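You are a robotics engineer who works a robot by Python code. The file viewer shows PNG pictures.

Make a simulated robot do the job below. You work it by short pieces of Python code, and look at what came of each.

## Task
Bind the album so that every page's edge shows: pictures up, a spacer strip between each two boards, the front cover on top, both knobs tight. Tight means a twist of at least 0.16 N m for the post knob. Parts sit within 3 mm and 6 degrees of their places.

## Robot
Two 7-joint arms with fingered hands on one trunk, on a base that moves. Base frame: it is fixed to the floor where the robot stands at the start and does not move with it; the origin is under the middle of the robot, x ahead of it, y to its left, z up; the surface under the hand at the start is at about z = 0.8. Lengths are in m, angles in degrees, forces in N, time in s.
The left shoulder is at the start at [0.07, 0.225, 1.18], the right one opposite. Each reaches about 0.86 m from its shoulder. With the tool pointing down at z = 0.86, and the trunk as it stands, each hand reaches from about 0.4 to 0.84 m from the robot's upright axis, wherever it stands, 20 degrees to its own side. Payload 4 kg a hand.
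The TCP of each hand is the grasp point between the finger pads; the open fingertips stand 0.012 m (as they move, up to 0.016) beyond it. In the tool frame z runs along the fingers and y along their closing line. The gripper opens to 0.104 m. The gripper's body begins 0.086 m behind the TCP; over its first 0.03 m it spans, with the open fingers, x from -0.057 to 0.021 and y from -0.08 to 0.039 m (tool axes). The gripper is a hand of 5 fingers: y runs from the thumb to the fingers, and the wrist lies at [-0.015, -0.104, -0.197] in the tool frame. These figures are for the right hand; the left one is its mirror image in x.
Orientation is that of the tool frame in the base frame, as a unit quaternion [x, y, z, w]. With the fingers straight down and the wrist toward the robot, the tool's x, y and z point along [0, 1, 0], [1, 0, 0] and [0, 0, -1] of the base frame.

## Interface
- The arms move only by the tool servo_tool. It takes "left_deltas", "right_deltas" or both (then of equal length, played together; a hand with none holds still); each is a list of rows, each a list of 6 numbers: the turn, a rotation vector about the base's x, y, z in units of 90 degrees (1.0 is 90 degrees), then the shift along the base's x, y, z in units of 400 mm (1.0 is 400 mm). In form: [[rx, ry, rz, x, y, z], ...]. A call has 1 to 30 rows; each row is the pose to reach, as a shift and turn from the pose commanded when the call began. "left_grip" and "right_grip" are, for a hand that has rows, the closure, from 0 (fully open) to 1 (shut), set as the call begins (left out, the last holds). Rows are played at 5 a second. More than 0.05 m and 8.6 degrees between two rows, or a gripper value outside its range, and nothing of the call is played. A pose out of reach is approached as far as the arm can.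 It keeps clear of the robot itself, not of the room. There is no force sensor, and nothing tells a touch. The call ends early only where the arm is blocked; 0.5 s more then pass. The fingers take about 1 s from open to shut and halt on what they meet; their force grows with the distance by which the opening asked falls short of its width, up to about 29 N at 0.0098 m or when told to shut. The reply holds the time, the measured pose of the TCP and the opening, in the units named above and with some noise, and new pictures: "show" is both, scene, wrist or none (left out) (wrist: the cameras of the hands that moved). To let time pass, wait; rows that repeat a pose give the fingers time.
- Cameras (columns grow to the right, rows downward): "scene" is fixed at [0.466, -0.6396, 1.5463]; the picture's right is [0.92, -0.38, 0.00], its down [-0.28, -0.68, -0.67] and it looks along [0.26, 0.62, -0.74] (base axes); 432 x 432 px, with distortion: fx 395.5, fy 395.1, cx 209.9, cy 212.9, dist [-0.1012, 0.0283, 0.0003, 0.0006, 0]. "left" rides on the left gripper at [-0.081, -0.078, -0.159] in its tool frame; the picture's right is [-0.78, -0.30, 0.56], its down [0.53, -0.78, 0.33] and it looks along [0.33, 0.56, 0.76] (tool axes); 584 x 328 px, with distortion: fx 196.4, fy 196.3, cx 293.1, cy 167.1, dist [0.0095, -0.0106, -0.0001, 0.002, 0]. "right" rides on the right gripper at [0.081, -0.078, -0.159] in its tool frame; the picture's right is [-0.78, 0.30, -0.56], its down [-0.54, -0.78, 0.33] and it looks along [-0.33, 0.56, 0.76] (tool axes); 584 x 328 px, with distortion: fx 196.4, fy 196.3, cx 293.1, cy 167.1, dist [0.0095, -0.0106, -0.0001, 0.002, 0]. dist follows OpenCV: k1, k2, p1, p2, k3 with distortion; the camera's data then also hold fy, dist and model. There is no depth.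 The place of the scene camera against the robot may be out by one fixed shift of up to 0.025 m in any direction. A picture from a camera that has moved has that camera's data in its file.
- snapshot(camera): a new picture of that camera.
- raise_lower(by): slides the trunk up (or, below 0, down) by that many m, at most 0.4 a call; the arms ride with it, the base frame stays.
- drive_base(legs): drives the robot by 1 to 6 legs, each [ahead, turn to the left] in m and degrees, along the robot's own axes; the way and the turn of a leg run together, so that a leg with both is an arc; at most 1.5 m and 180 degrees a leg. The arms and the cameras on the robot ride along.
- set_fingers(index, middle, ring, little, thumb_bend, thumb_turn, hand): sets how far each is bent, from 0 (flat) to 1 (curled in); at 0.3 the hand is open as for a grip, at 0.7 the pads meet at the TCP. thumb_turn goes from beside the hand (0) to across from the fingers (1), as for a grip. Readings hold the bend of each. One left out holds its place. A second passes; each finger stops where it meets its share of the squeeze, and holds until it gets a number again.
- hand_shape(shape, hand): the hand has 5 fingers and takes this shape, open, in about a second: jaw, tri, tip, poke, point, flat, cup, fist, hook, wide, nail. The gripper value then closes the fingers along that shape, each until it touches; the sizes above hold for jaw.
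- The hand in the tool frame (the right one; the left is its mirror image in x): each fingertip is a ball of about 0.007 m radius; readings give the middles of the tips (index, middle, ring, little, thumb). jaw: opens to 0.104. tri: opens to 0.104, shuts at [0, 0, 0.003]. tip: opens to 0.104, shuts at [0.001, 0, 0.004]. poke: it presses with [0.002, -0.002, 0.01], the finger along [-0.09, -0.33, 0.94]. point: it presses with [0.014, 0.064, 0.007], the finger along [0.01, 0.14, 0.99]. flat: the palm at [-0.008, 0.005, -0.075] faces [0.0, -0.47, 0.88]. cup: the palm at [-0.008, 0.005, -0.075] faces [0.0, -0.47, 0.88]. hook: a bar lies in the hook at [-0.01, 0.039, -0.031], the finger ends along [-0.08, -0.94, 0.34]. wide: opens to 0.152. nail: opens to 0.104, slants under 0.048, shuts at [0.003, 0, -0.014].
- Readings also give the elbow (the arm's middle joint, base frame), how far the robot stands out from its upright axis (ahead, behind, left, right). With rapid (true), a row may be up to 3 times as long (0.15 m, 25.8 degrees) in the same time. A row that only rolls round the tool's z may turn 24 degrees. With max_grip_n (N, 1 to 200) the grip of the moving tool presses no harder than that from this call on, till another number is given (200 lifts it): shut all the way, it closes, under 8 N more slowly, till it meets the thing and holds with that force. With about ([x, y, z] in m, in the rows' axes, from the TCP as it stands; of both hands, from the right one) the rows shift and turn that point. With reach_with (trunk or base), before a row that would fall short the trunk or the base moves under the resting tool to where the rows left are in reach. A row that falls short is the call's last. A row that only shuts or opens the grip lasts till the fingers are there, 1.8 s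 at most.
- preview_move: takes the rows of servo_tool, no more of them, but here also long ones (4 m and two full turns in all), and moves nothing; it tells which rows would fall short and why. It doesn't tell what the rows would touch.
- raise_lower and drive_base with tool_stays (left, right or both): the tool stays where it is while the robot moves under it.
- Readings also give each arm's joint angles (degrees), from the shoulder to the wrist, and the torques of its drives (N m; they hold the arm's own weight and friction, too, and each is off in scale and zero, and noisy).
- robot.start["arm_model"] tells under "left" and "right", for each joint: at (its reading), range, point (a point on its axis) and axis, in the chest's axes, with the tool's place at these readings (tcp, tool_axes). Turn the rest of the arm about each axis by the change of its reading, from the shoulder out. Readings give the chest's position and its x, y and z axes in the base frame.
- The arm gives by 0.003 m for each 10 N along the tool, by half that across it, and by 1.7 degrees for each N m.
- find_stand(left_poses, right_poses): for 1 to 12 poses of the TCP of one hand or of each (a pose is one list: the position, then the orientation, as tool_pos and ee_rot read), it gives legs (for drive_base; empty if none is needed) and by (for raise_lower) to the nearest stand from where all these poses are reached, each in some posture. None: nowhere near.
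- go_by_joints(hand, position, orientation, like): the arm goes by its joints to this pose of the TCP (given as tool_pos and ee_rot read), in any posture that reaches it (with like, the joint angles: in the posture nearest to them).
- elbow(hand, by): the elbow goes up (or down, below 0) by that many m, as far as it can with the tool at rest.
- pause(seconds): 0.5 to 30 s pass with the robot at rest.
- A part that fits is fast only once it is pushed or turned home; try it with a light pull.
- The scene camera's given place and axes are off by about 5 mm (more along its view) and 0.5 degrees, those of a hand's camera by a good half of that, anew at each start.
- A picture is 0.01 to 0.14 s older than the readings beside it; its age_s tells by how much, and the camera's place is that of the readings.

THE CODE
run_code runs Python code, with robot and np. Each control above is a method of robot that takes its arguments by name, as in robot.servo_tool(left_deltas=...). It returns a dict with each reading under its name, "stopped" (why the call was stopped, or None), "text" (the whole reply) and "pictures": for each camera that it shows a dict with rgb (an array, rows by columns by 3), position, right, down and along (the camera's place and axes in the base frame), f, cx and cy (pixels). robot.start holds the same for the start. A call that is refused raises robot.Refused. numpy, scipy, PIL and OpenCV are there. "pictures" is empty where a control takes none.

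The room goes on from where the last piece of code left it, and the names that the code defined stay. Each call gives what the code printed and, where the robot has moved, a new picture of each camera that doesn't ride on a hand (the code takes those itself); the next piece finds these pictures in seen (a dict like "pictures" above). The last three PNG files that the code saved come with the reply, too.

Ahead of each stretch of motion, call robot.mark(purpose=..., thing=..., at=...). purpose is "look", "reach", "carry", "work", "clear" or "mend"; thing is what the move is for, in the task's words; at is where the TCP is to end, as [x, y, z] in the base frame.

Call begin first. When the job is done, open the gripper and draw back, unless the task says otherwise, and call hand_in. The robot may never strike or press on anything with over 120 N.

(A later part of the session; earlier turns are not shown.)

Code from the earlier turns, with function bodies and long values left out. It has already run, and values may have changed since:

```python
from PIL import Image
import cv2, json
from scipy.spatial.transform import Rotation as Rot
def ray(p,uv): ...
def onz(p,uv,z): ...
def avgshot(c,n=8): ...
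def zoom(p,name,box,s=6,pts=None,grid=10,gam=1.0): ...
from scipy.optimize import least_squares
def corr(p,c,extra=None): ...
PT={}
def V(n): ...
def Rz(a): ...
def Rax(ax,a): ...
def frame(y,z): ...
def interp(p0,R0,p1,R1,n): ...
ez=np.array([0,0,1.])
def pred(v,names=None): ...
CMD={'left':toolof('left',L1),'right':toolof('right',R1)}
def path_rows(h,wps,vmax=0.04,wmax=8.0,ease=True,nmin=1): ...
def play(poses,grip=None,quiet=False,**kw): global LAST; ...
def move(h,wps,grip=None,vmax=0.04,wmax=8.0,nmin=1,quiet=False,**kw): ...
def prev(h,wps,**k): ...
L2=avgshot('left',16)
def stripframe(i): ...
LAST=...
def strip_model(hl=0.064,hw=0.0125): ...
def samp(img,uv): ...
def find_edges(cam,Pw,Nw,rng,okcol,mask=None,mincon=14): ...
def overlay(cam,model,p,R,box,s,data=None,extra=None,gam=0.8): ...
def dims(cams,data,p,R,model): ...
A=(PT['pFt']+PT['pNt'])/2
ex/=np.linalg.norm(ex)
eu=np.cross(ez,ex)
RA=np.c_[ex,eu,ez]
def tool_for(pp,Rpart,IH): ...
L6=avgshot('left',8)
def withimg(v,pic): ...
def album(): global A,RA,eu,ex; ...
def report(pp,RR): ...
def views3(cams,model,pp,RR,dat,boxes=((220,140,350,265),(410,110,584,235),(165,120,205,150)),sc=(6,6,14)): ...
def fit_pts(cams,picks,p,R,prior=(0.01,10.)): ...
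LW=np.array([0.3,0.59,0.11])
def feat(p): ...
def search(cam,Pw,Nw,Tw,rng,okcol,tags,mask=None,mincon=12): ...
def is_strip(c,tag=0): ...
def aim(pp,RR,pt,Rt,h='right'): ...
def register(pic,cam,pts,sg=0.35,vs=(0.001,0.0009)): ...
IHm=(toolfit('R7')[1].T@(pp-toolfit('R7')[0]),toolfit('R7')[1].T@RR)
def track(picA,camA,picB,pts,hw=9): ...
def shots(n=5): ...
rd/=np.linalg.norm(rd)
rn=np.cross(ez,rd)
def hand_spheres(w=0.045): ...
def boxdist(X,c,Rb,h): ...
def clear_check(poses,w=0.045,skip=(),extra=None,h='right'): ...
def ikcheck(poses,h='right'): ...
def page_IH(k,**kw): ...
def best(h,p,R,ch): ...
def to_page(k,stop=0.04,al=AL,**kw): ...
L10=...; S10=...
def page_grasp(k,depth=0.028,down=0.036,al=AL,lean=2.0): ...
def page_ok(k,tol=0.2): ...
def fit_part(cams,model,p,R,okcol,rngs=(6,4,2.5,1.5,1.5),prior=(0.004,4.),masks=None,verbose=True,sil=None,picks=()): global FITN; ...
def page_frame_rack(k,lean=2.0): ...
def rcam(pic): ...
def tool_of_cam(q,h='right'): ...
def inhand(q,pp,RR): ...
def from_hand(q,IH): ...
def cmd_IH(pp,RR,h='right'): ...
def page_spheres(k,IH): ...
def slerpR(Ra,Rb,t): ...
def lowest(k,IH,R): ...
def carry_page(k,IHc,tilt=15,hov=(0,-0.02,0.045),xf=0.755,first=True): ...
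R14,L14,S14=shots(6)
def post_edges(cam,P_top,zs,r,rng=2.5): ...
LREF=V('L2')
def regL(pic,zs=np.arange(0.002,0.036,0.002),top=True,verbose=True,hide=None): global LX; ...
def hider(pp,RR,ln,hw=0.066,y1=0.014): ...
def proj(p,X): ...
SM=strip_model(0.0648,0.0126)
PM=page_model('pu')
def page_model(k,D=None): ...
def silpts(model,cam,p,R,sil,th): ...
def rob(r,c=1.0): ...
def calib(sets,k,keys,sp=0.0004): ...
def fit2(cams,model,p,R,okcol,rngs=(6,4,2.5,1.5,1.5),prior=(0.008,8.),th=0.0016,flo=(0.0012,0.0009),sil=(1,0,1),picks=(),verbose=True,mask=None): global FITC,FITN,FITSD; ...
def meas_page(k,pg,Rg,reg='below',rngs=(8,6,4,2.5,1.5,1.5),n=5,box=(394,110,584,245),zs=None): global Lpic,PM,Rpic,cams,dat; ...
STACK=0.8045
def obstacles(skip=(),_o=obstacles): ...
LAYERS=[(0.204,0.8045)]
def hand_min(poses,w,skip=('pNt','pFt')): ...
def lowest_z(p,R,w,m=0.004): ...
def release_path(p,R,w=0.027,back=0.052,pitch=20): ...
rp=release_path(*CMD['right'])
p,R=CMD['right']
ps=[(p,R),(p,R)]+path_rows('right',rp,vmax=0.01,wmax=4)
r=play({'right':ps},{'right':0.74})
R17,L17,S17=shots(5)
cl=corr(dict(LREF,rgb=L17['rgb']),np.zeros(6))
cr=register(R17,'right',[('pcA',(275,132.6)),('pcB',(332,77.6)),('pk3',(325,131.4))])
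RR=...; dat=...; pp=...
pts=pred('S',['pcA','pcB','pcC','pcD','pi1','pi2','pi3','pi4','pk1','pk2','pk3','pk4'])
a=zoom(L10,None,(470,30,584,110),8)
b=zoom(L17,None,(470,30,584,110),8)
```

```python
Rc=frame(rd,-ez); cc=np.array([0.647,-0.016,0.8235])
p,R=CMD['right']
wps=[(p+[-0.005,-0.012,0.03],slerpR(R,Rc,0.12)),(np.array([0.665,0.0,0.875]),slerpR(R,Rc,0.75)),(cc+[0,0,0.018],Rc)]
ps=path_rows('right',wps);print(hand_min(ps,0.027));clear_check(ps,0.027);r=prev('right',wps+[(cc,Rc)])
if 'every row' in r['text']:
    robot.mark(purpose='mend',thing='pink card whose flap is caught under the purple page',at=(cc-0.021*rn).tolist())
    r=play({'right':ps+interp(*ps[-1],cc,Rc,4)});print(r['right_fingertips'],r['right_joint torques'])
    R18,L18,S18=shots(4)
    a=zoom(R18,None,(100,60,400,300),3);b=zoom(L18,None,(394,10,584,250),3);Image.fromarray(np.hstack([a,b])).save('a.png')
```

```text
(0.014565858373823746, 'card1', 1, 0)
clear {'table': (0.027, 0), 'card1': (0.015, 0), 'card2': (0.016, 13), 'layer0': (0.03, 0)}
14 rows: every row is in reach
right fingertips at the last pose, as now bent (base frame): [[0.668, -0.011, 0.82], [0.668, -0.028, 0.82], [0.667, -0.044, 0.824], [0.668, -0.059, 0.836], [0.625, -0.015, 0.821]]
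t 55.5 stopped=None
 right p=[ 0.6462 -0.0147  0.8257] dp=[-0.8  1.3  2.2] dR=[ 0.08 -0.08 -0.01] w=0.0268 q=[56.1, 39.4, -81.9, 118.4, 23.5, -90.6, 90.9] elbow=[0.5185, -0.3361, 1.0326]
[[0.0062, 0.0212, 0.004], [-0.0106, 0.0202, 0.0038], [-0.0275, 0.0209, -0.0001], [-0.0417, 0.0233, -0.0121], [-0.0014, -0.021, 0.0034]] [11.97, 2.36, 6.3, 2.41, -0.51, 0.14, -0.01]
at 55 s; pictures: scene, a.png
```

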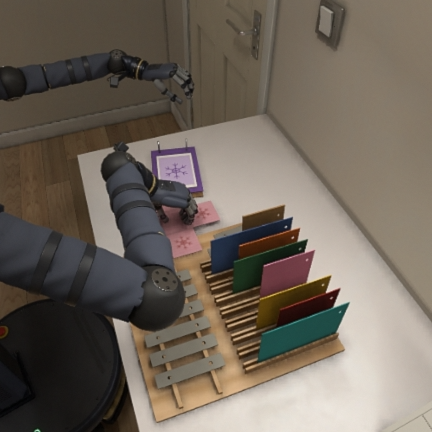

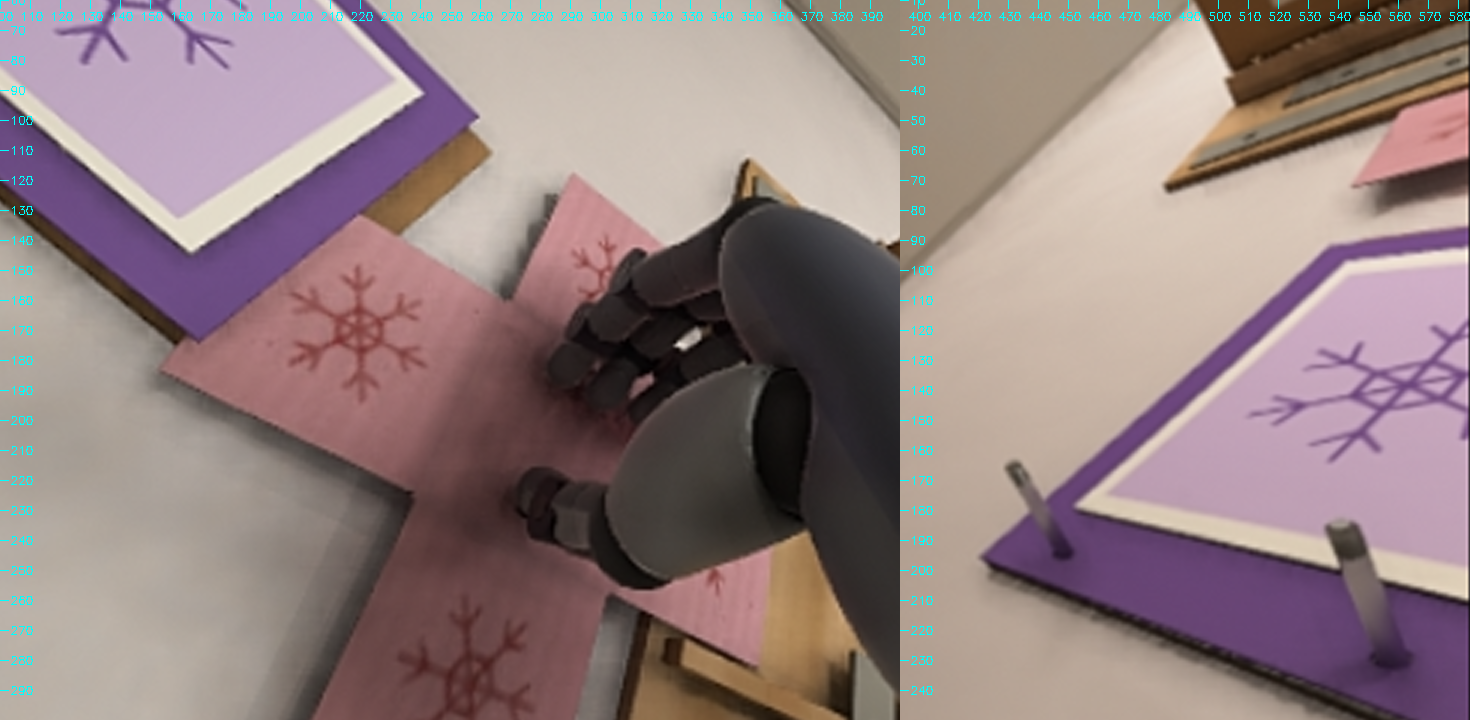

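```python
p,R=CMD['right'];p=p-[0,0,0.002]
r=play({'right':[(p,R)]+interp(p,R,p-0.022*rn,R,4)});print(r['right_fingertips'],r['right_joint torques'])
R19,L19,S19=shots(4)
a=zoom(R19,None,(100,60,400,300),3);b=zoom(L19,None,(394,10,584,250),3);Image.fromarray(np.hstack([a,b])).save('a.png')
```

```text
t 57.0 stopped=None
 right p=[ 0.6474 -0.0352  0.8257] dp=[1.3 2.8 4.2] dR=[ 0.4  -0.09 -0.09] w=0.0270 q=[55.2, 43.2, -81.3, 120.2, 23.5, -88.5, 90.3] elbow=[0.5076, -0.3572, 1.0357]
[[0.0055, 0.0205, 0.0028], [-0.0106, 0.0202, 0.0038], [-0.0275, 0.0209, -0.0001], [-0.0417, 0.0233, -0.0121], [0.0005, -0.0201, 0.0026]] [10.17, 4.19, 4.17, 1.8, -0.17, -0.52, -0.14]
at 57 s; pictures: scene, a.png
```

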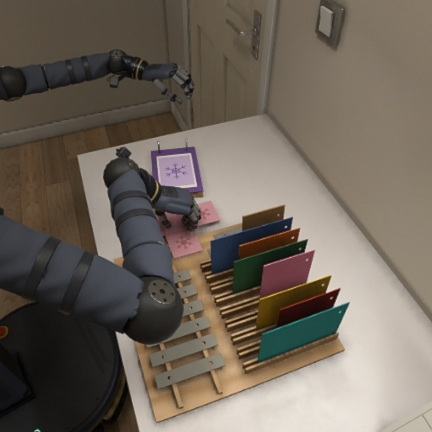

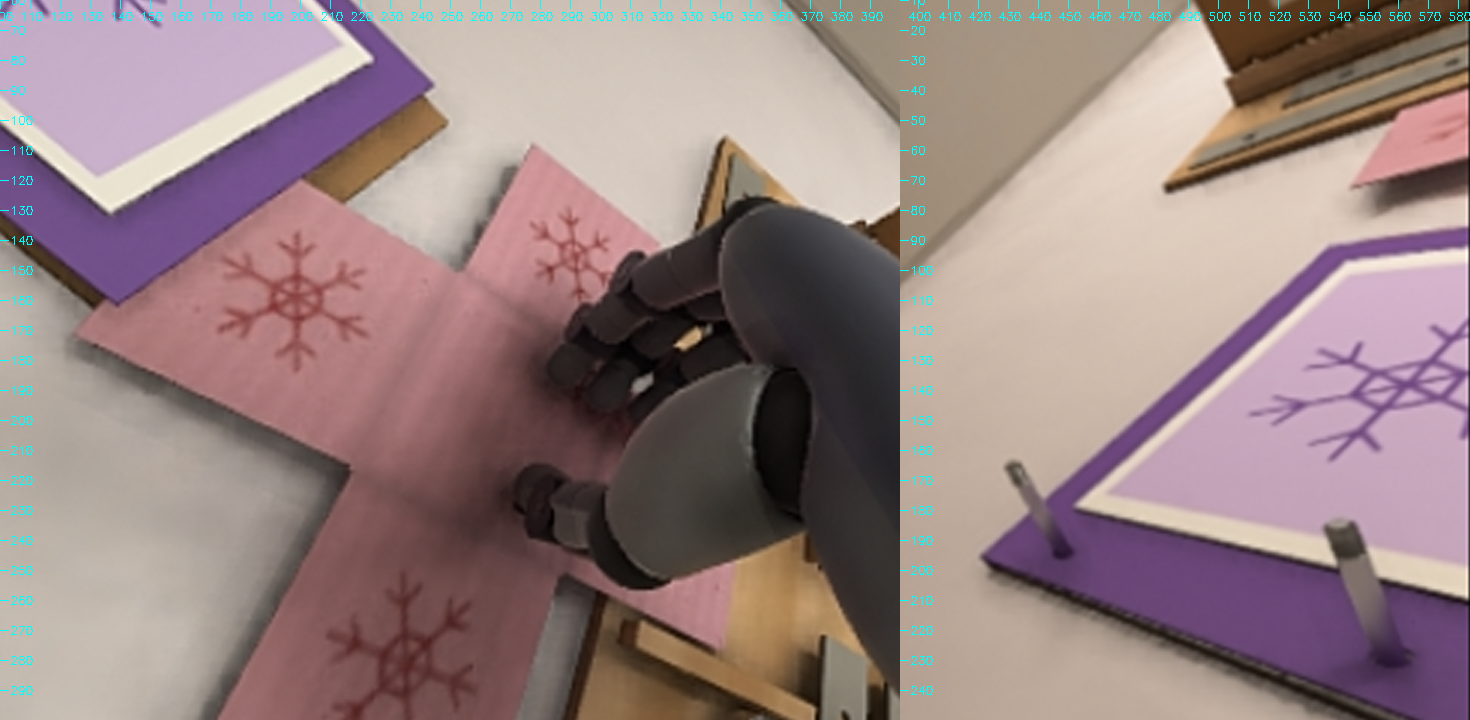

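```python
Rc2=frame([np.cos(np.radians(11)),np.sin(np.radians(11)),0],-ez); c2_=np.array([0.648,0.0395,0.8165])
p,R=CMD['right']
ps=[(p+[0,0,0.012],R)];r=play({'right':ps},quiet=True)
r=move('right',[(np.array([0.648,0.02,0.842]),slerpR(R,Rc2,0.7)),(c2_+[0,0,0.017],Rc2)],grip=0.09,vmax=0.018)
print(r['right_fingertips'])
R20=avgshot('right',4);c=rcam(R20)
tips=c2_+np.array(r['right_fingertips'])@Rc2.T
zoom(R20,'a.png',(150,60,400,328),4,pts=proj(c,np.c_[tips[:,:2],[0.814]*5]),gam=.8)
```

```text
t 59.2 stopped=None
 right p=[0.6462 0.0391 0.8344] dp=[-1.8 -0.4  0.9] dR=[-0.32 -0.03  0.03] w=0.0962 q=[60.0, 33.6, -83.5, 114.7, 26.5, -85.0, 81.6] elbow=[0.5372, -0.3032, 1.0385]
[[0.0051, 0.0551, 0.0041], [-0.0114, 0.0544, 0.0041], [-0.0273, 0.0548, 0.001], [-0.0432, 0.0534, -0.017], [-0.0005, -0.0546, 0.003]]
at 59 s; pictures: scene, a.png
```

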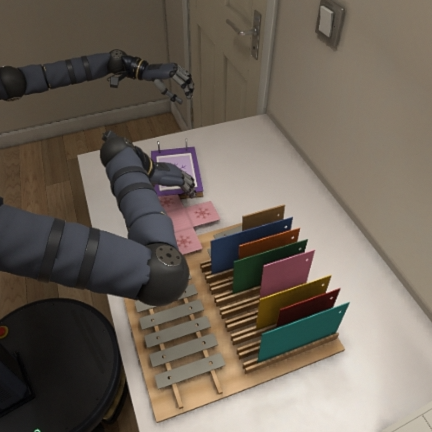

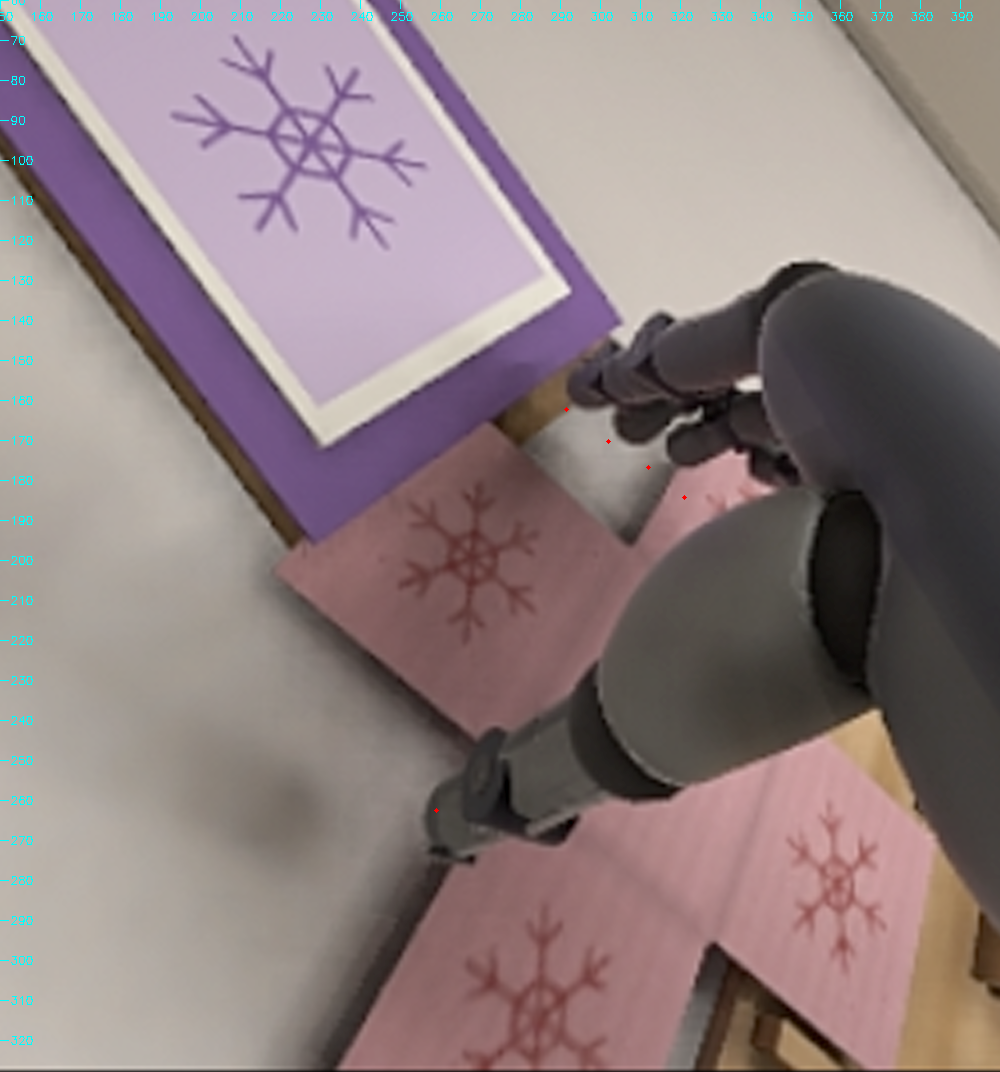

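```python
c2_=np.array([0.649,0.0405,0.8165])
p,R=CMD['right']
r=play({'right':interp(p,R,c2_,Rc2,3)+interp(c2_,Rc2,c2_-0.010*rn,Rc2,2)});print(r['right_fingertips'],r['right_joint torques'])
R20,L20,S20=shots(4);c=rcam(R20)
a=zoom(R20,None,(150,60,420,328),3.5,pts=proj(c,[PT[k] for k in ['pcA','pcB','pcC','pcD','pi1','pi2','pi3','pi4','pk1','pk2','pk3','pk4']]),gam=.8);b=zoom(L20,None,(394,10,584,278),3.5);Image.fromarray(np.hstack([a,b])).save('a.png')
```

```text
t 60.5 stopped=None
 right p=[0.6486 0.0309 0.8165] dp=[-0.   0.4  0. ] dR=[-0.23 -0.1  -0.13] w=0.0962 q=[57.9, 35.0, -84.2, 114.0, 24.3, -82.4, 81.7] elbow=[0.5271, -0.3103, 1.0316]
[[0.0051, 0.0551, 0.0041], [-0.0114, 0.0544, 0.0041], [-0.0273, 0.0548, 0.001], [-0.0432, 0.0534, -0.017], [-0.0005, -0.0546, 0.003]] [13.84, 1.44, 7.19, 2.84, -0.81, 0.01, -0.06]
at 61 s; pictures: scene, a.png
```

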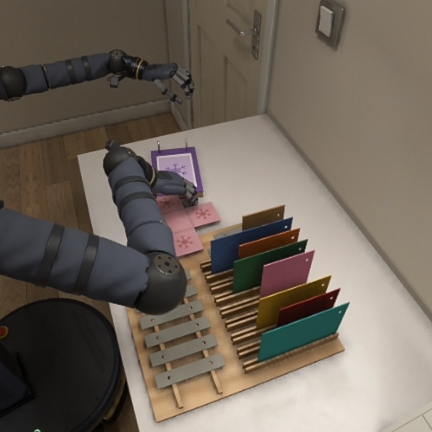

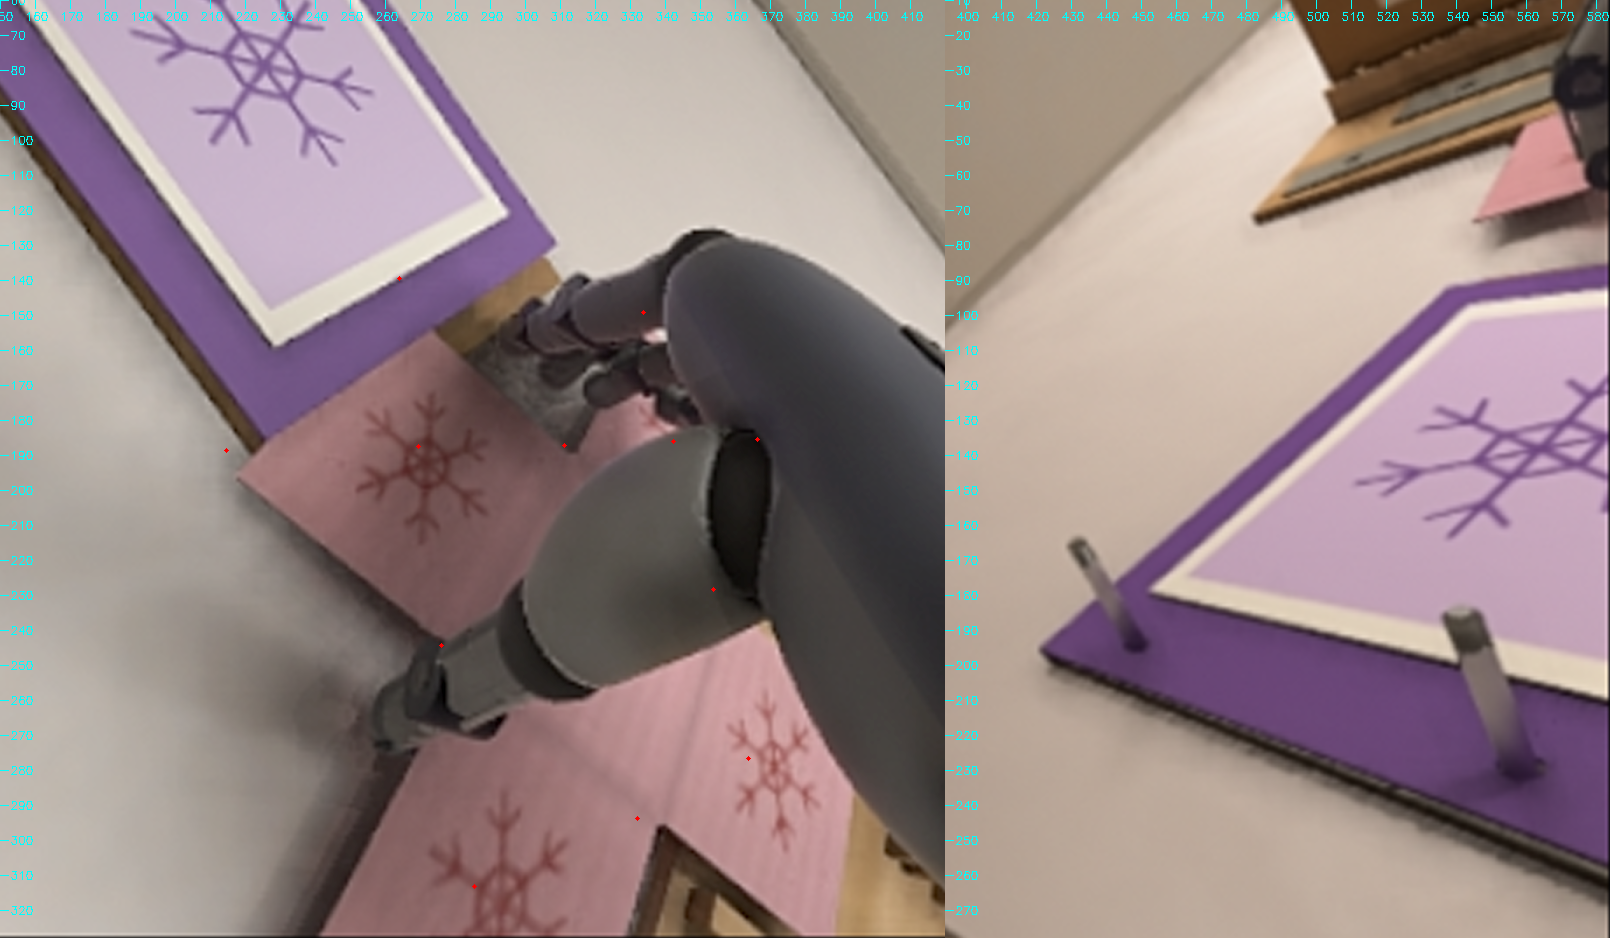

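```python
p,R=CMD['right']
r=play({'right':interp(p,R,p-0.018*rn,R,3)});print(r['right_joint torques'])
R20,L20,S20=shots(4);c=rcam(R20)
a=zoom(R20,None,(150,60,420,328),3.5,pts=proj(c,[PT[k] for k in ['pcA','pcB','pcC','pcD','pi1','pi2','pi3','pi4','pk1','pk2','pk3','pk4']]),gam=.8);b=zoom(L20,None,(394,10,584,278),3.5);Image.fromarray(np.hstack([a,b])).save('a.png')
```

```text
t 61.4 stopped=None
 right p=[0.649  0.0128 0.8163] dp=[ 1.1  0.3 -0.2] dR=[-0.32 -0.03 -0.13] w=0.0962 q=[57.3, 38.3, -83.8, 115.7, 24.3, -81.0, 81.0] elbow=[0.5198, -0.3316, 1.0343]
[13.13, 1.35, 7.34, 3.03, -0.74, 0.16, -0.08]
at 61 s; pictures: scene, a.png
```

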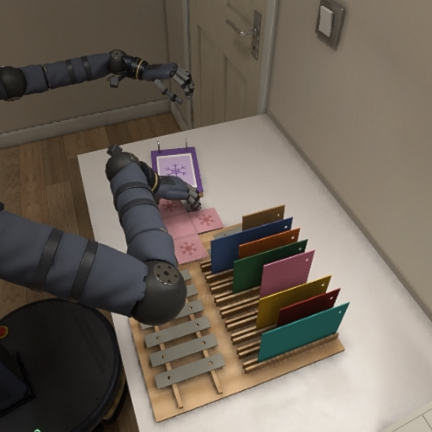

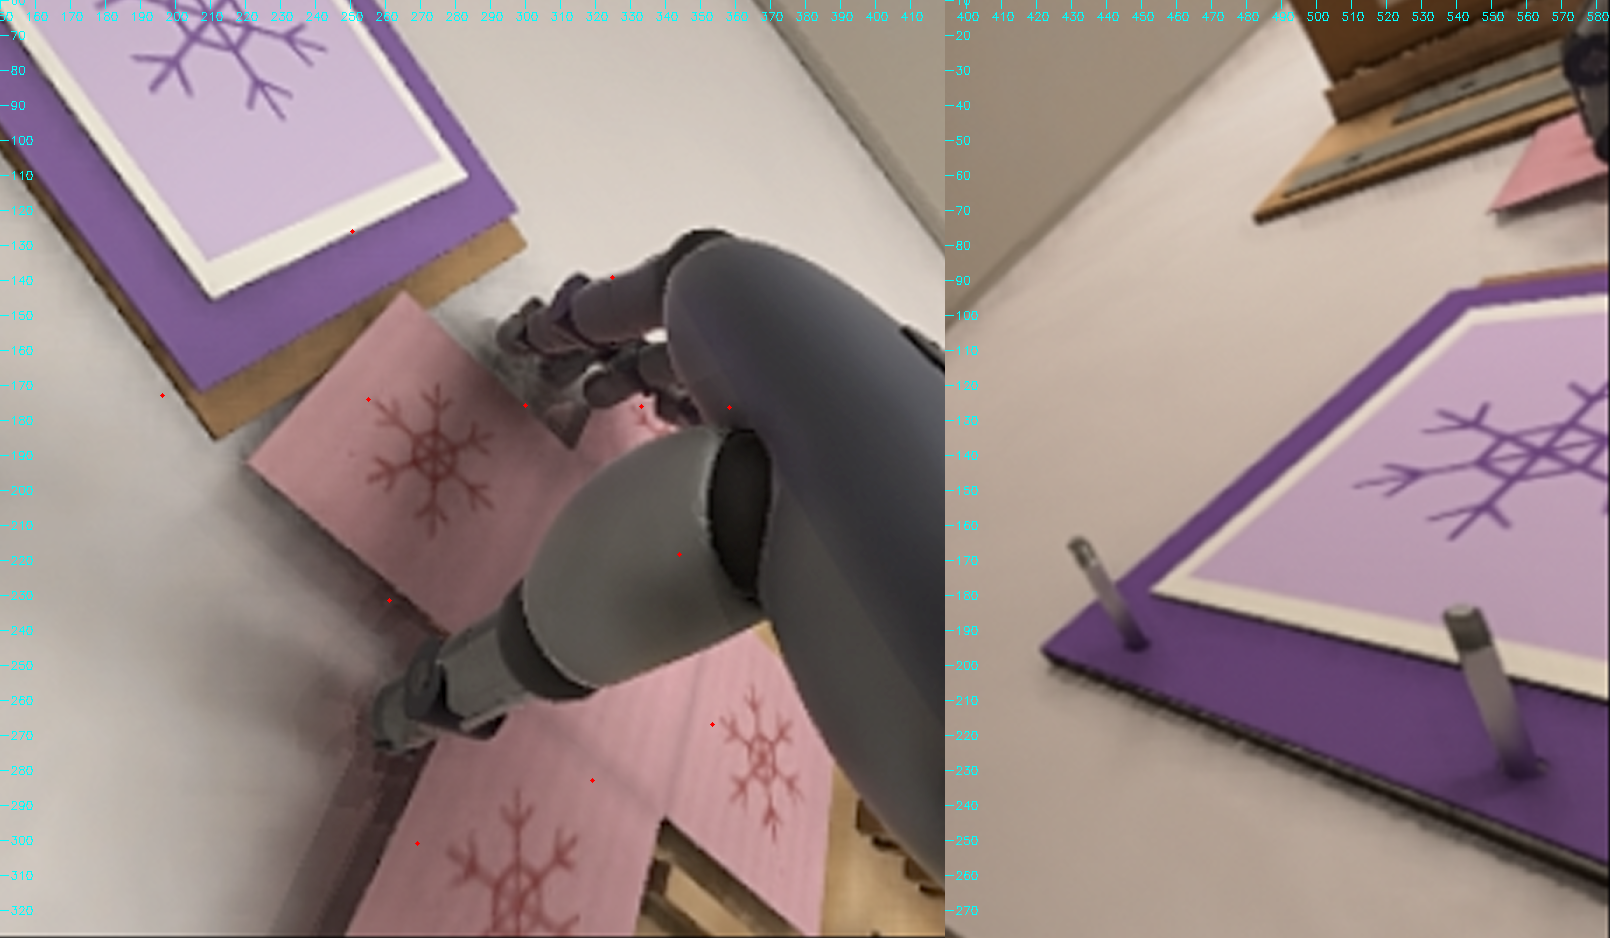

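```python
def obstacles(skip=(),_o=obstacles):
    B=_o(skip)
    for k in('card1','card2'): B[k]=(B[k][0]+[0,-0.021,0.001],)+B[k][1:]
    return B
LAYERS.append((0.192,0.8085))
SP={}
for i in range(2,8):
    c_,d_,R_=stripframe(i); SP[i]=(c_,np.c_[d_,np.cross(ez,d_),ez])
def strip_grasp(i,dx=-0.009,dz=0.001):
    c_,Rp=SP[i]; return c_+dx*Rp[:,0]+[0,0,dz],frame(Rp[:,1],-ez)
g,Rg=strip_grasp(2,dx=-0.018);print(g,PT['knobB'],PT['s2n'],PT['s3n'])
robot.mark(purpose='reach',thing='second spacer strip',at=g.tolist())
p,R=CMD['right']
r=play({'right':[(p+[0,0.002,0.015],R)]},quiet=True)
wps=[(p+[-0.01,-0.01,0.045],slerpR(R,Rg,0.15)),(g+[0.015,0.04,0.05],slerpR(R,Rg,0.85)),(g+[0,0,0.018],Rg)]
ps=path_rows('right',wps);clear_check(ps,0.06);prev('right',wps)
r=play({'right':ps},{'right':0.72});print(r['right_fingertips'])
def meas_rest(i,n=5):
    global Rpic
    Rpic=avgshot('right',n);c=rcam(Rpic);tips=np.array(LAST['right_fingertips']);out={}
    # shift of the camera that makes the resting strips match their known places
    ims=[]
    for j in(i,i+1):
        if j in SP:
            pp,RR,d=fit2([c],SM,*SP[j],is_strip,rngs=(4,2.5,1.5,1.5),prior=(0.003,0.6),th=0.002,flo=(1e-5,1e-6),verbose=False)
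            # keep it on the rail plane: slide along the view ray
            v=pp-c['position'];pp=c['position']+v*(SP[j][0][2]-c['position'][2])/v[2]
            out[j]=(pp,RR);ih=inhand(c,pp,RR);print(j,'inl',FITN,'vs map',((pp-SP[j][0])*1000).round(1),'in tool',(ih[0]*1000).round(1),'yaw %.1f'%np.degrees(np.arctan2(-ih[1][1,0],-ih[1][0,0])))
    tp,tR=tool_of_cam(c);print('tool - cmd',((tp-CMD['right'][0])*1000).round(1))
    land=tp+tips@tR.T;land[:,2]=SP[i][0][2]
    ring=np.vstack([q+0.0068*np.c_[np.cos(np.arange(12)*np.pi/6),np.sin(np.arange(12)*np.pi/6),np.zeros(12)] for q in land[[0,1,2,4]]])
    zoom(Rpic,'a.png',(170,140,370,320),5,pts=proj(c,ring),gam=.8,grid=20)
    return out,c
out,c=meas_rest(2)
```

```text
[ 0.5411 -0.1786  0.8211] [ 0.5783 -0.1397  0.8212] [ 0.5191 -0.1777  0.8201] [ 0.5175 -0.2175  0.8201]
clear {'strips': (0.004, 10), 'table': (0.026, 10), 'card1': (0.015, 0), 'card2': (0.015, 0), 'layer0': (0.039, 0)}
11 rows: every row is in reach
right fingertips at the last pose, as now bent (base frame): [[0.537, -0.124, 0.835], [0.554, -0.125, 0.835], [0.57, -0.125, 0.838], [0.586, -0.127, 0.856], [0.539, -0.234, 0.836]]
t 64.8 stopped=None
 right p=[ 0.5421 -0.1785  0.8408] dp=[1.  0.1 1.7] dR=[ 0.23 -0.   -0.14] w=0.0290 q=[62.6, 85.1, -90.6, 123.4, 103.0, -40.7, -53.1] elbow=[0.365, -0.5031, 1.158]
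[[0.0067, 0.0217, 0.0044], [-0.0112, 0.0221, 0.005], [-0.0273, 0.0217, 0.0011], [-0.0424, 0.0241, -0.0123], [0.0001, -0.0222, 0.0034]]
2 inl [90] vs map [-0.4  0.1  0. ] in tool [-16.8   0.9  20.4] yaw -0.2
3 inl [125] vs map [-0.4 -0.1  0. ] in tool [-17.  -39.3  20.3] yaw -0.1
tool - cmd [ 0.8 -0.8  1.4]
at 65 s; pictures: scene, a.png
```

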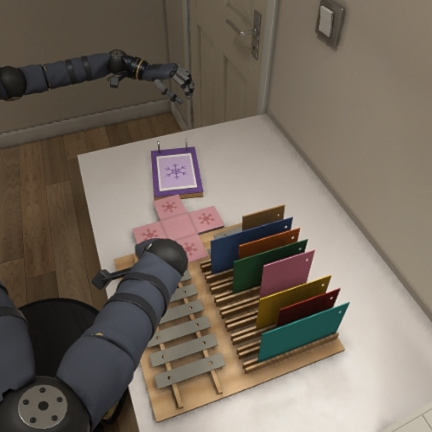

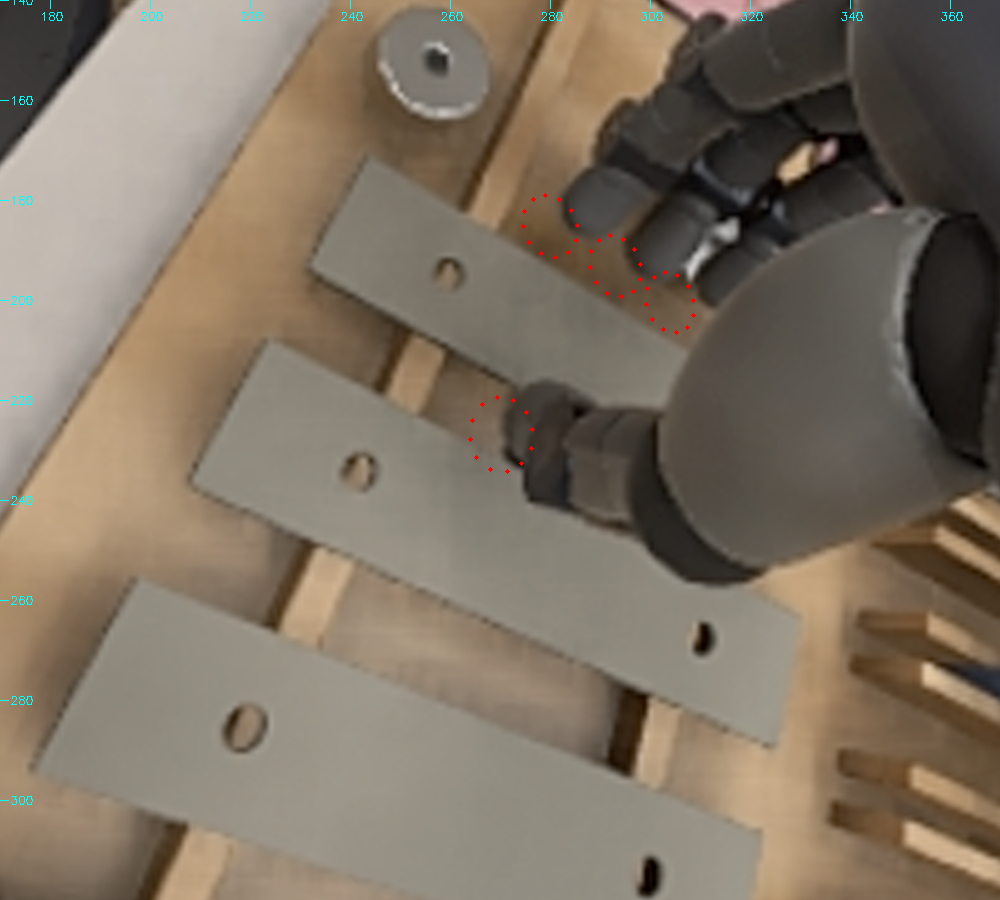

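```python
p,R=CMD['right']
q=p+R@np.array([0.001,0.0013,0.0177])
r=play({'right':[(p+(q-p)*[1,1,0.3],R),(p+(q-p)*[1,1,0.5],R),(p+(q-p)*[1,1,0.75],R),(q,R)]},{'right':0.76});print(r['right_fingertips'])
out,c=meas_rest(2,3)
```

```text
t 66.0 stopped=None
 right p=[ 0.5397 -0.1762  0.8215] dp=[-0.5  1.   0.1] dR=[ 0.11 -0.   -0.14] w=0.0249 q=[60.6, 83.6, -91.7, 122.3, 101.3, -38.2, -53.2] elbow=[0.3708, -0.4976, 1.1543]
[[0.0057, 0.0202, 0.0041], [-0.0115, 0.0194, 0.0038], [-0.0271, 0.0202, 0.0005], [-0.0429, 0.0218, -0.0121], [0.0001, -0.0209, 0.003]]
2 inl [90] vs map [-1.2  2.3  0. ] in tool [-18.8   0.1   1.6] yaw -0.1
3 inl [132] vs map [-0.9 -0.7  0. ] in tool [-19.3 -42.9   1.5] yaw -1.4
tool - cmd [-1.1  1.   0.2]
at 66 s; pictures: scene, a.png
```

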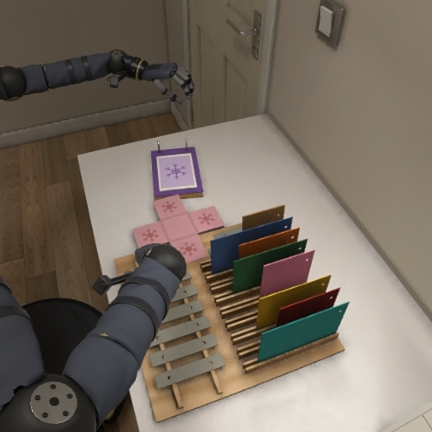

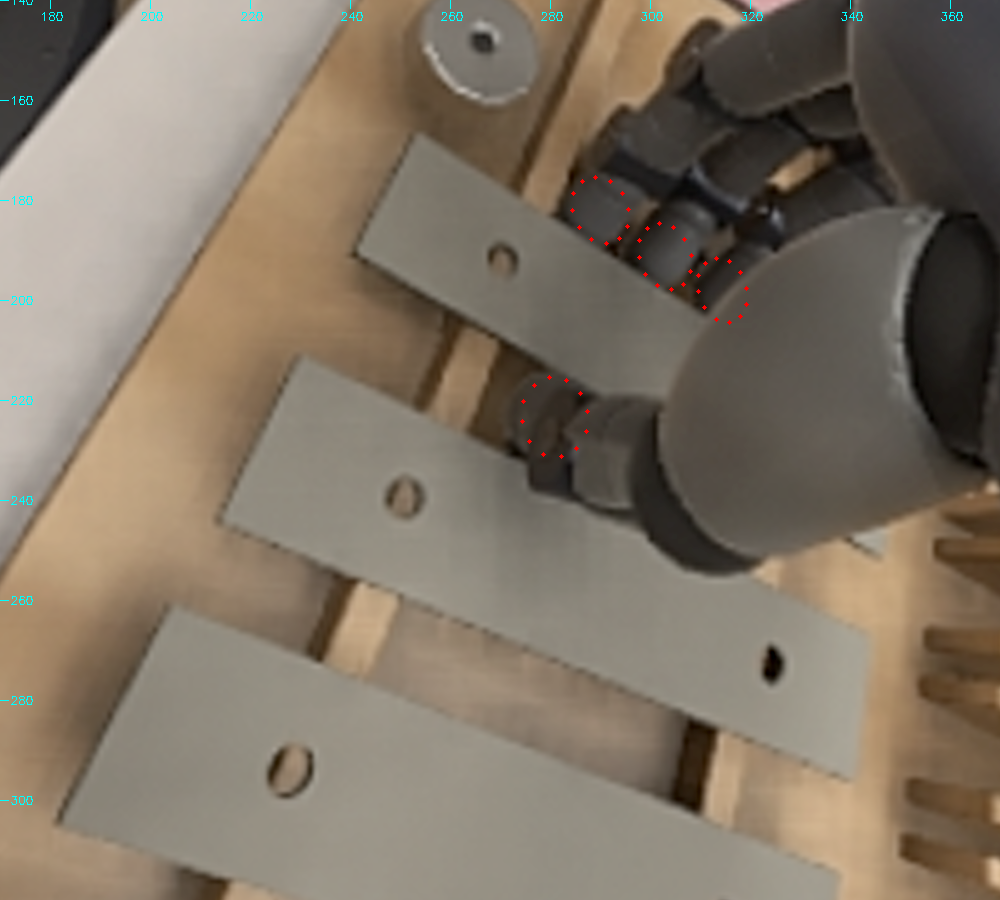

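```python
r=play({'right':[CMD['right']]},{'right':1.0},max_grip_n=8);print(r['right_fingertips'])
out,c=meas_rest(2,4)
SP[3]=(np.r_[out[3][0][:2],SP[3][0][2]],Rz(np.degrees(np.arctan2(out[3][1][1,0],out[3][1][0,0]))))
# ---- left camera drift from the background
LREF=V('L2')
def gimg(p):
    g=cv2.GaussianBlur(p['rgb'].astype(np.float32)@LW.astype(np.float32),(0,0),0.8); m=cv2.GaussianBlur(g,(0,0),6); return (g-m)/(m+10)
BG=[((255,30),None),((275,18),None),((222,264),None),((298,206),0.80),((482,73),0.806),((505,43),0.81),((158,158),None),((330,250),0.80),((75,18),None)]
def bg3d(uv,z):
    if z: return onz(LREF,uv,z)[0]
    d=ray(LREF,uv)[0]; t=((np.array([1.05,0,0])-LREF['position'])@rd)/(d@rd); return LREF['position']+d*t
G0=gimg(L2)
def lcam(pic,verbose=False):
    G=gimg(pic);ob=[]
    for (u,v),z in BG:
        w=10;a=G0[v-w:v+w+1,u-w:u+w+1];b=G[max(v-w-4,0):v+w+5,u-w-4:u+w+5]
        m=cv2.matchTemplate(b,a,cv2.TM_CCOEFF_NORMED)
        if m.max()<0.85: continue
        W=np.eye(2,3,dtype=np.float32);W[:,2]=[4,4]
        try: cc,W=cv2.findTransformECC(a,b,W,cv2.MOTION_TRANSLATION,(3,40,1e-5),None,1)
        except cv2.error: continue
        gx,gy=np.gradient(a)[1].ravel(),np.gradient(a)[0].ravel();Hs=np.array([[gx@gx,gx@gy],[gx@gy,gy@gy]]);Hs/=np.linalg.eigvalsh(Hs)[-1]
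        ev,U=np.linalg.eigh(Hs); ob.append((bg3d((u,v),z),np.array([u,v])+W[:,2]-4,(U*np.sqrt(np.clip(ev,0,1))).T))
    base=dict(LREF,rgb=pic['rgb'])
    f=lambda x:np.concatenate([rob(Wt@(proj(corr(base,x),X)[0]-uv)/0.2) for X,uv,Wt in ob]+[x[:3]/0.002,x[3:]/0.0006])
    s=least_squares(f,np.zeros(6),x_scale=0.001)
    if verbose: print('bg',len(ob),np.degrees(s.x[:3]).round(2),(s.x[3:]*1000).round(2),'res',np.abs(s.fun[:-6]).max().round(1))
    return corr(base,s.x)
# ---- album pose from the posts and the back cover's lower edge
A0,RA0=A.copy(),RA.copy();ZB=0.8002-A0[2]
def edge_at(cam,Pw,Nw,Tw,rng,sign=0):
    img=cam['rgb'].astype(np.float32); uv=proj(cam,Pw)
    t=proj(cam,Pw+Tw*1e-4)-uv; t/=np.linalg.norm(t,axis=1)[:,None]; n=np.c_[t[:,1],-t[:,0]]
    n*=np.sign((n*(proj(cam,Pw+Nw*1e-4)-uv)).sum(1))[:,None]
    s=np.arange(-rng-1,rng+1.01,0.25);G=uv[:,None,:]+s[None,:,None]*n[:,None,:]
    F=feat((samp(img,G)*2+samp(img,G+0.7*t[:,None,:])+samp(img,G-0.7*t[:,None,:]))/4)
    g=np.linalg.norm(F[:,4:]-F[:,:-4],axis=2) if sign==0 else sign*(F[:,4:,0]-F[:,:-4,0]);s2=s[2:-2];out=np.full(len(uv),np.nan)
    for i in range(len(uv)):
        k=g[i].argmax()
        if 2<=k<len(s2)-2 and g[i,k]>10 and 3<uv[i,0]<579:
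            w=np.clip(g[i,k-2:k+3]-0.6*g[i,k],0,None);out[i]=(w*s2[k-2:k+3]).sum()/w.sum()
    return uv+np.nan_to_num(out)[:,None]*n,n,out
def album_feats(zmax):
    F=[];cl=(LREF['position']-A0)@RA0
    for j,sx in enumerate((-0.04,0.04)):
        c=np.array([sx,0,0]);v=cl-c;v[2]=0;v/=np.linalg.norm(v);sd_=np.cross(ez,v)
        zs=np.arange(0.0015,zmax,0.001)
        for s in(-1,1): F.append(('p%d%+d'%(j,s),c+s*0.0024*sd_-zs[:,None]*ez,np.tile(s*sd_,(len(zs),1)),np.tile(ez,(len(zs),1)),0))
        ds=np.array([Rz(a)@(-v) for a in(-45,-30,-15,0,15,30,45)]);F.append(('t%d'%j,c+0.0014*ds,ds,np.cross(ez,ds),0))
    xs=np.arange(-0.036,0.06,0.002);F.append(('edge',np.c_[xs,0*xs+0.013,0*xs+ZB],np.tile([0,0.6,-0.8],(len(xs),1)),np.tile([1.,0,0],(len(xs),1)),1))
    return F
def feat_report(cam,p,R,zmax):
    print({nm:(round(float(np.nanmedian(o)),2),int(np.isfinite(o).sum())) for nm,Pm,Nm,Tm,sg in album_feats(zmax) for o in[edge_at(cam,p+Pm@R.T,Nm@R.T,Tm@R.T,2.5,sg)[2]]})
for nm,pic in(('L2',L2),('L6',L6),('L10',L10),('L14',L14),('L17',L17),('L20',L20)):
    cl=lcam(pic,True); feat_report(cl,A0,RA0,0.034)
```

```text
t 66.9 stopped=None
 right p=[ 0.5399 -0.1762  0.8215] dp=[-0.3  1.   0.1] dR=[ 0.11 -0.   -0.14] w=0.0201 q=[60.6, 83.6, -91.7, 122.2, 101.3, -38.1, -53.2] elbow=[0.3708, -0.4976, 1.1543]
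[[0.0061, 0.0195, 0.0037], [-0.0111, 0.0182, 0.0049], [-0.0275, 0.0151, 0.0013], [-0.0436, 0.0149, -0.0127], [0.0014, -0.0194, 0.0053]]
2 inl [40] vs map [-1.1  2.7  0. ] in tool [-18.6   0.5   1.6] yaw 1.0
3 inl [133] vs map [-0.5 -0.8  0. ] in tool [-19.4 -43.    1.5] yaw -1.2
tool - cmd [-0.7  1.   0.2]
bg 9 [-0.  0. -0.] [ 0. -0.  0.] res 0.0
{'p0-1': (0.24, 28), 'p0+1': (-0.22, 28), 't0': (-2.63, 2), 'p1-1': (0.27, 25), 'p1+1': (-0.29, 30), 't1': (-0.47, 7), 'edge': (0.83, 48)}
bg 7 [ 0.02  0.   -0.14] [-0.24  0.09  0.3 ] res 1.7
{'p0-1': (0.73, 18), 'p0+1': (-0.78, 26), 't0': (-0.54, 7), 'p1-1': (-0.52, 25), 'p1+1': (-1.0, 20), 't1': (-1.27, 7), 'edge': (1.25, 48)}
bg 9 [ 0.02  0.03 -0.12] [-0.08  0.3   0.15] res 1.8
{'p0-1': (-0.23, 24), 'p0+1': (0.25, 30), 't0': (-0.62, 2), 'p1-1': (0.44, 25), 'p1+1': (-0.47, 26), 't1': (-1.2, 7), 'edge': (1.23, 48)}
bg 7 [ 0.04  0.02 -0.1 ] [-0.23  0.18  0.17] res 2.1
{'p0-1': (-0.46, 28), 'p0+1': (1.03, 25), 't0': (-0.18, 1), 'p1-1': (0.0, 25), 'p1+1': (-0.18, 23), 't1': (-0.5, 7), 'edge': (0.73, 48)}
bg 9 [ 0.06  0.01 -0.15] [-0.16  0.05  0.32] res 1.8
{'p0-1': (2.55, 1), 'p0+1': (-2.5, 7), 't0': (-1.57, 4), 'p1-1': (1.22, 28), 'p1+1': (-1.06, 29), 't1': (-0.01, 7), 'edge': (1.24, 48)}
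bg 9 [ 0.03  0.03 -0.12] [0.   0.28 0.15] res 1.9
{'p0-1': (2.52, 12), 'p0+1': (-2.26, 8), 't0': (-1.55, 2), 'p1-1': (1.01, 29), 'p1+1': (-1.01, 29), 't1': (-0.24, 7), 'edge': (1.24, 48)}
at 67 s; pictures: scene, a.png
```

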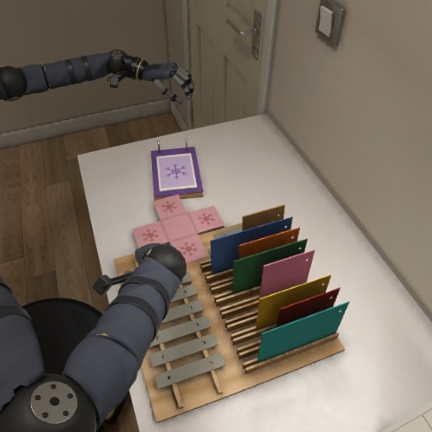

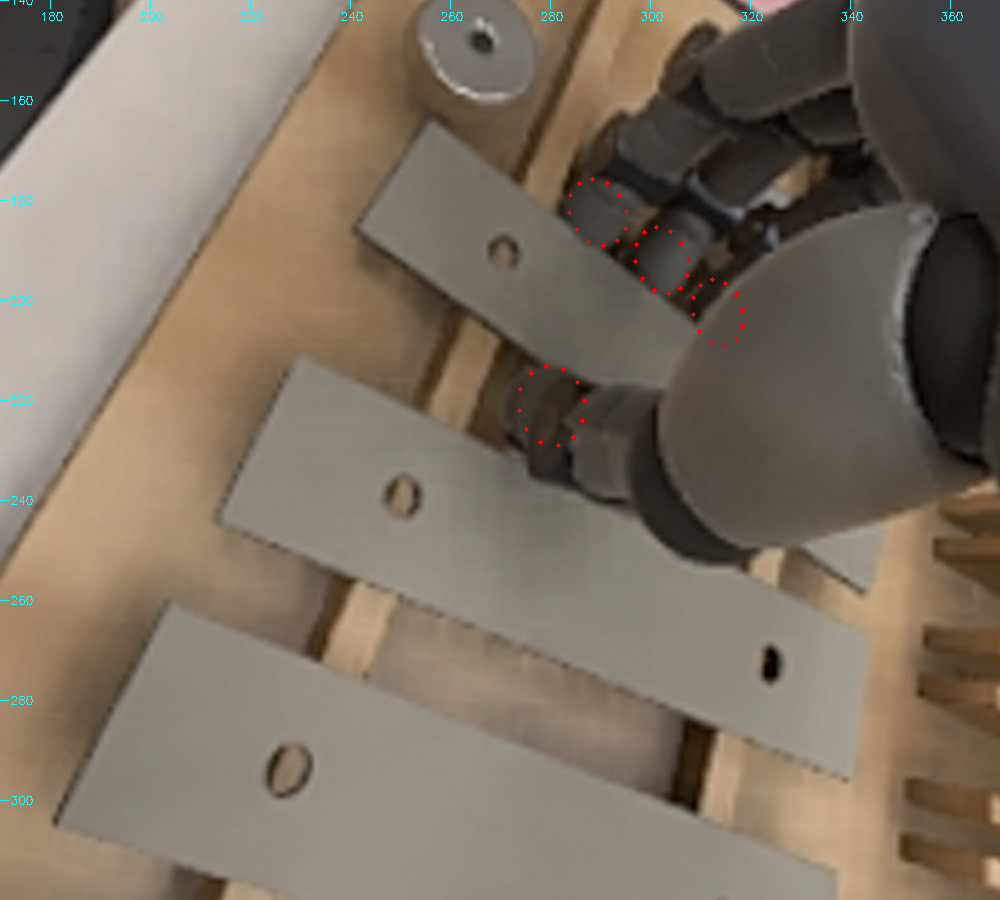

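```python
ALB=np.zeros(3);BIAS={'edge':0.9,'t0':-0.5,'t1':-0.5}
def set_album(x):
    global A,RA,ex,eu,ALB
    ALB=np.array(x);A=A0+RA0@[x[0],x[1],0];RA=Rz(np.degrees(x[2]))@RA0;ex,eu=RA[:,0],RA[:,1]
def track_album(cl,hide=None,verbose=True,sp=0.002):
    x=ALB.copy();x0=ALB.copy();F=album_feats(max(0.003,A0[2]-STACK-0.003))
    T=lambda x:(A0+RA0@[x[0],x[1],0],Rz(np.degrees(x[2]))@RA0)
    for rng in(4,2.5,1.5):
        p,R=T(x);D=[]
        for nm,Pm,Nm,Tm,sg in F:
            e,n,o=edge_at(cl,p+Pm@R.T,Nm@R.T,Tm@R.T,min(rng,2.5) if nm[1]=='1' else rng,sg);ok=np.isfinite(o)
            if hide is not None: ok&=~hide(cl,p+Pm@R.T)
            if ok.sum()>=2: D.append((nm,Pm[ok],e[ok],n[ok],(0.6 if nm[0]=='t' else 0.3)*np.sqrt(max(1,ok.sum()/(3 if nm=='edge' else 2)))))
        def f(x,raw=False):
            p,R=T(x);r=[((proj(cl,p+Pm@R.T)-e)*n).sum(1)+BIAS.get(nm,0) for nm,Pm,e,n,s in D]
            if raw: return {d[0]:(round(float(np.median(q)),2),len(q)) for d,q in zip(D,r)}
            return np.concatenate([rob(q/0.6)*0.6/d[4] for q,d in zip(r,D)]+[(x-x0)/[sp,sp,sp*10]])
        s=least_squares(f,x,x_scale=0.001);x=s.x
    sd=np.sqrt(np.diag(np.linalg.pinv(s.jac.T@s.jac)))
    set_album(x)
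    if verbose: print('album mm',(x[:2]*1000).round(2),'deg %.2f'%np.degrees(x[2]),'sd',(sd[:2]*1000).round(2),f(x,True))
STACK=0.8018
track_album(lcam(L2));STACK=0.8045;track_album(lcam(L10));track_album(lcam(L14));STACK=0.8065;track_album(lcam(L17));track_album(lcam(L20))
def views3(cams,model,pp,RR,dat,boxes=((220,140,350,265),(410,110,584,235),(165,120,205,150)),sc=(6,6,10)):
    ex_=np.array([A-0.04*ex,A+0.04*ex])
    ims=[overlay(c,model,pp,RR,b,s,d,extra=ex_) for c,b,s,d in zip(cams,boxes,sc,dat)]
    pad=lambda i,h,w:np.pad(i,((0,h-i.shape[0]),(0,w-i.shape[1]),(0,0)))
    if len(ims)>2:
        w=max(ims[0].shape[1],ims[2].shape[1]);ims[0]=np.vstack([pad(ims[0],ims[0].shape[0],w),pad(ims[2],ims[2].shape[0],w)])
    H=max(i.shape[0] for i in ims[:2]);Image.fromarray(np.hstack([pad(i,H,i.shape[1]) for i in ims[:2]])).save('a.png')
def inhand_strip(c,IH0,n=4):
    pp,RR,d=fit2([c],SM,*from_hand(c,IH0),is_strip,rngs=(8,6,4,2.5,1.5,1.5),prior=(0.003,4),th=0.002,flo=(1e-5,1e-6));return inhand(c,pp,RR)
IH0=(np.array([-0.0186,-0.002,0.002]),np.diag([-1,1,-1.])@Rz(-6))
IHs=inhand_strip(c,IH0);print(IHs[0],np.degrees(Rot.from_matrix(np.diag([-1,1,-1.])@IHs[1]).as_rotvec()));print(IHm[0],np.degrees(Rot.from_matrix(np.diag([-1,1,-1.])@IHm[1]).as_rotvec()))
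```

```text
album mm [ 0.24 -0.01] deg 0.23 sd [0.16 0.15] {'p0-1': (-0.0, 32), 'p0+1': (-0.02, 36), 't0': (-0.01, 7), 'p1-1': (-0.03, 34), 'p1+1': (0.03, 39), 't1': (-0.03, 7), 'edge': (0.09, 48)}
album mm [-0.25  0.36] deg 0.33 sd [0.16 0.15] {'p0-1': (0.01, 30), 'p0+1': (0.01, 35), 't0': (-0.08, 7), 'p1-1': (0.01, 31), 'p1+1': (0.03, 31), 't1': (0.25, 7), 'edge': (0.16, 48)}
album mm [-0.16 -0.12] deg 0.33 sd [0.16 0.15] {'p0-1': (-0.24, 34), 'p0+1': (-0.31, 31), 't0': (0.09, 7), 'p1-1': (0.0, 29), 'p1+1': (0.2, 29), 't1': (-0.2, 7), 'edge': (0.15, 48)}
album mm [1.32 0.34] deg -0.16 sd [0.16 0.15] {'p0-1': (-0.06, 31), 'p0+1': (-0.0, 30), 't0': (-0.09, 7), 'p1-1': (-0.18, 32), 'p1+1': (0.0, 33), 't1': (-0.06, 7), 'edge': (0.01, 48)}
album mm [1.1  0.41] deg -0.19 sd [0.17 0.15] {'p0-1': (-0.03, 32), 'p0+1': (0.01, 30), 't0': (-0.13, 7), 'p1-1': (-0.04, 32), 'p1+1': (0.02, 33), 't1': (0.02, 7), 'edge': (0.08, 48)}
fit n [100] inl [93] sd mm [0.48 0.49 1.01] deg [1.54 0.88 0.39] rcam [-0. -0. -0.]
[-0.0204 -0.0007  0.0049] [ 1.488  -1.3787 -6.0999]
[-0.0097 -0.0003  0.003 ] [-2.2841  4.9261 -4.8502]
at 67 s; pictures: none, as the robot has not moved
```

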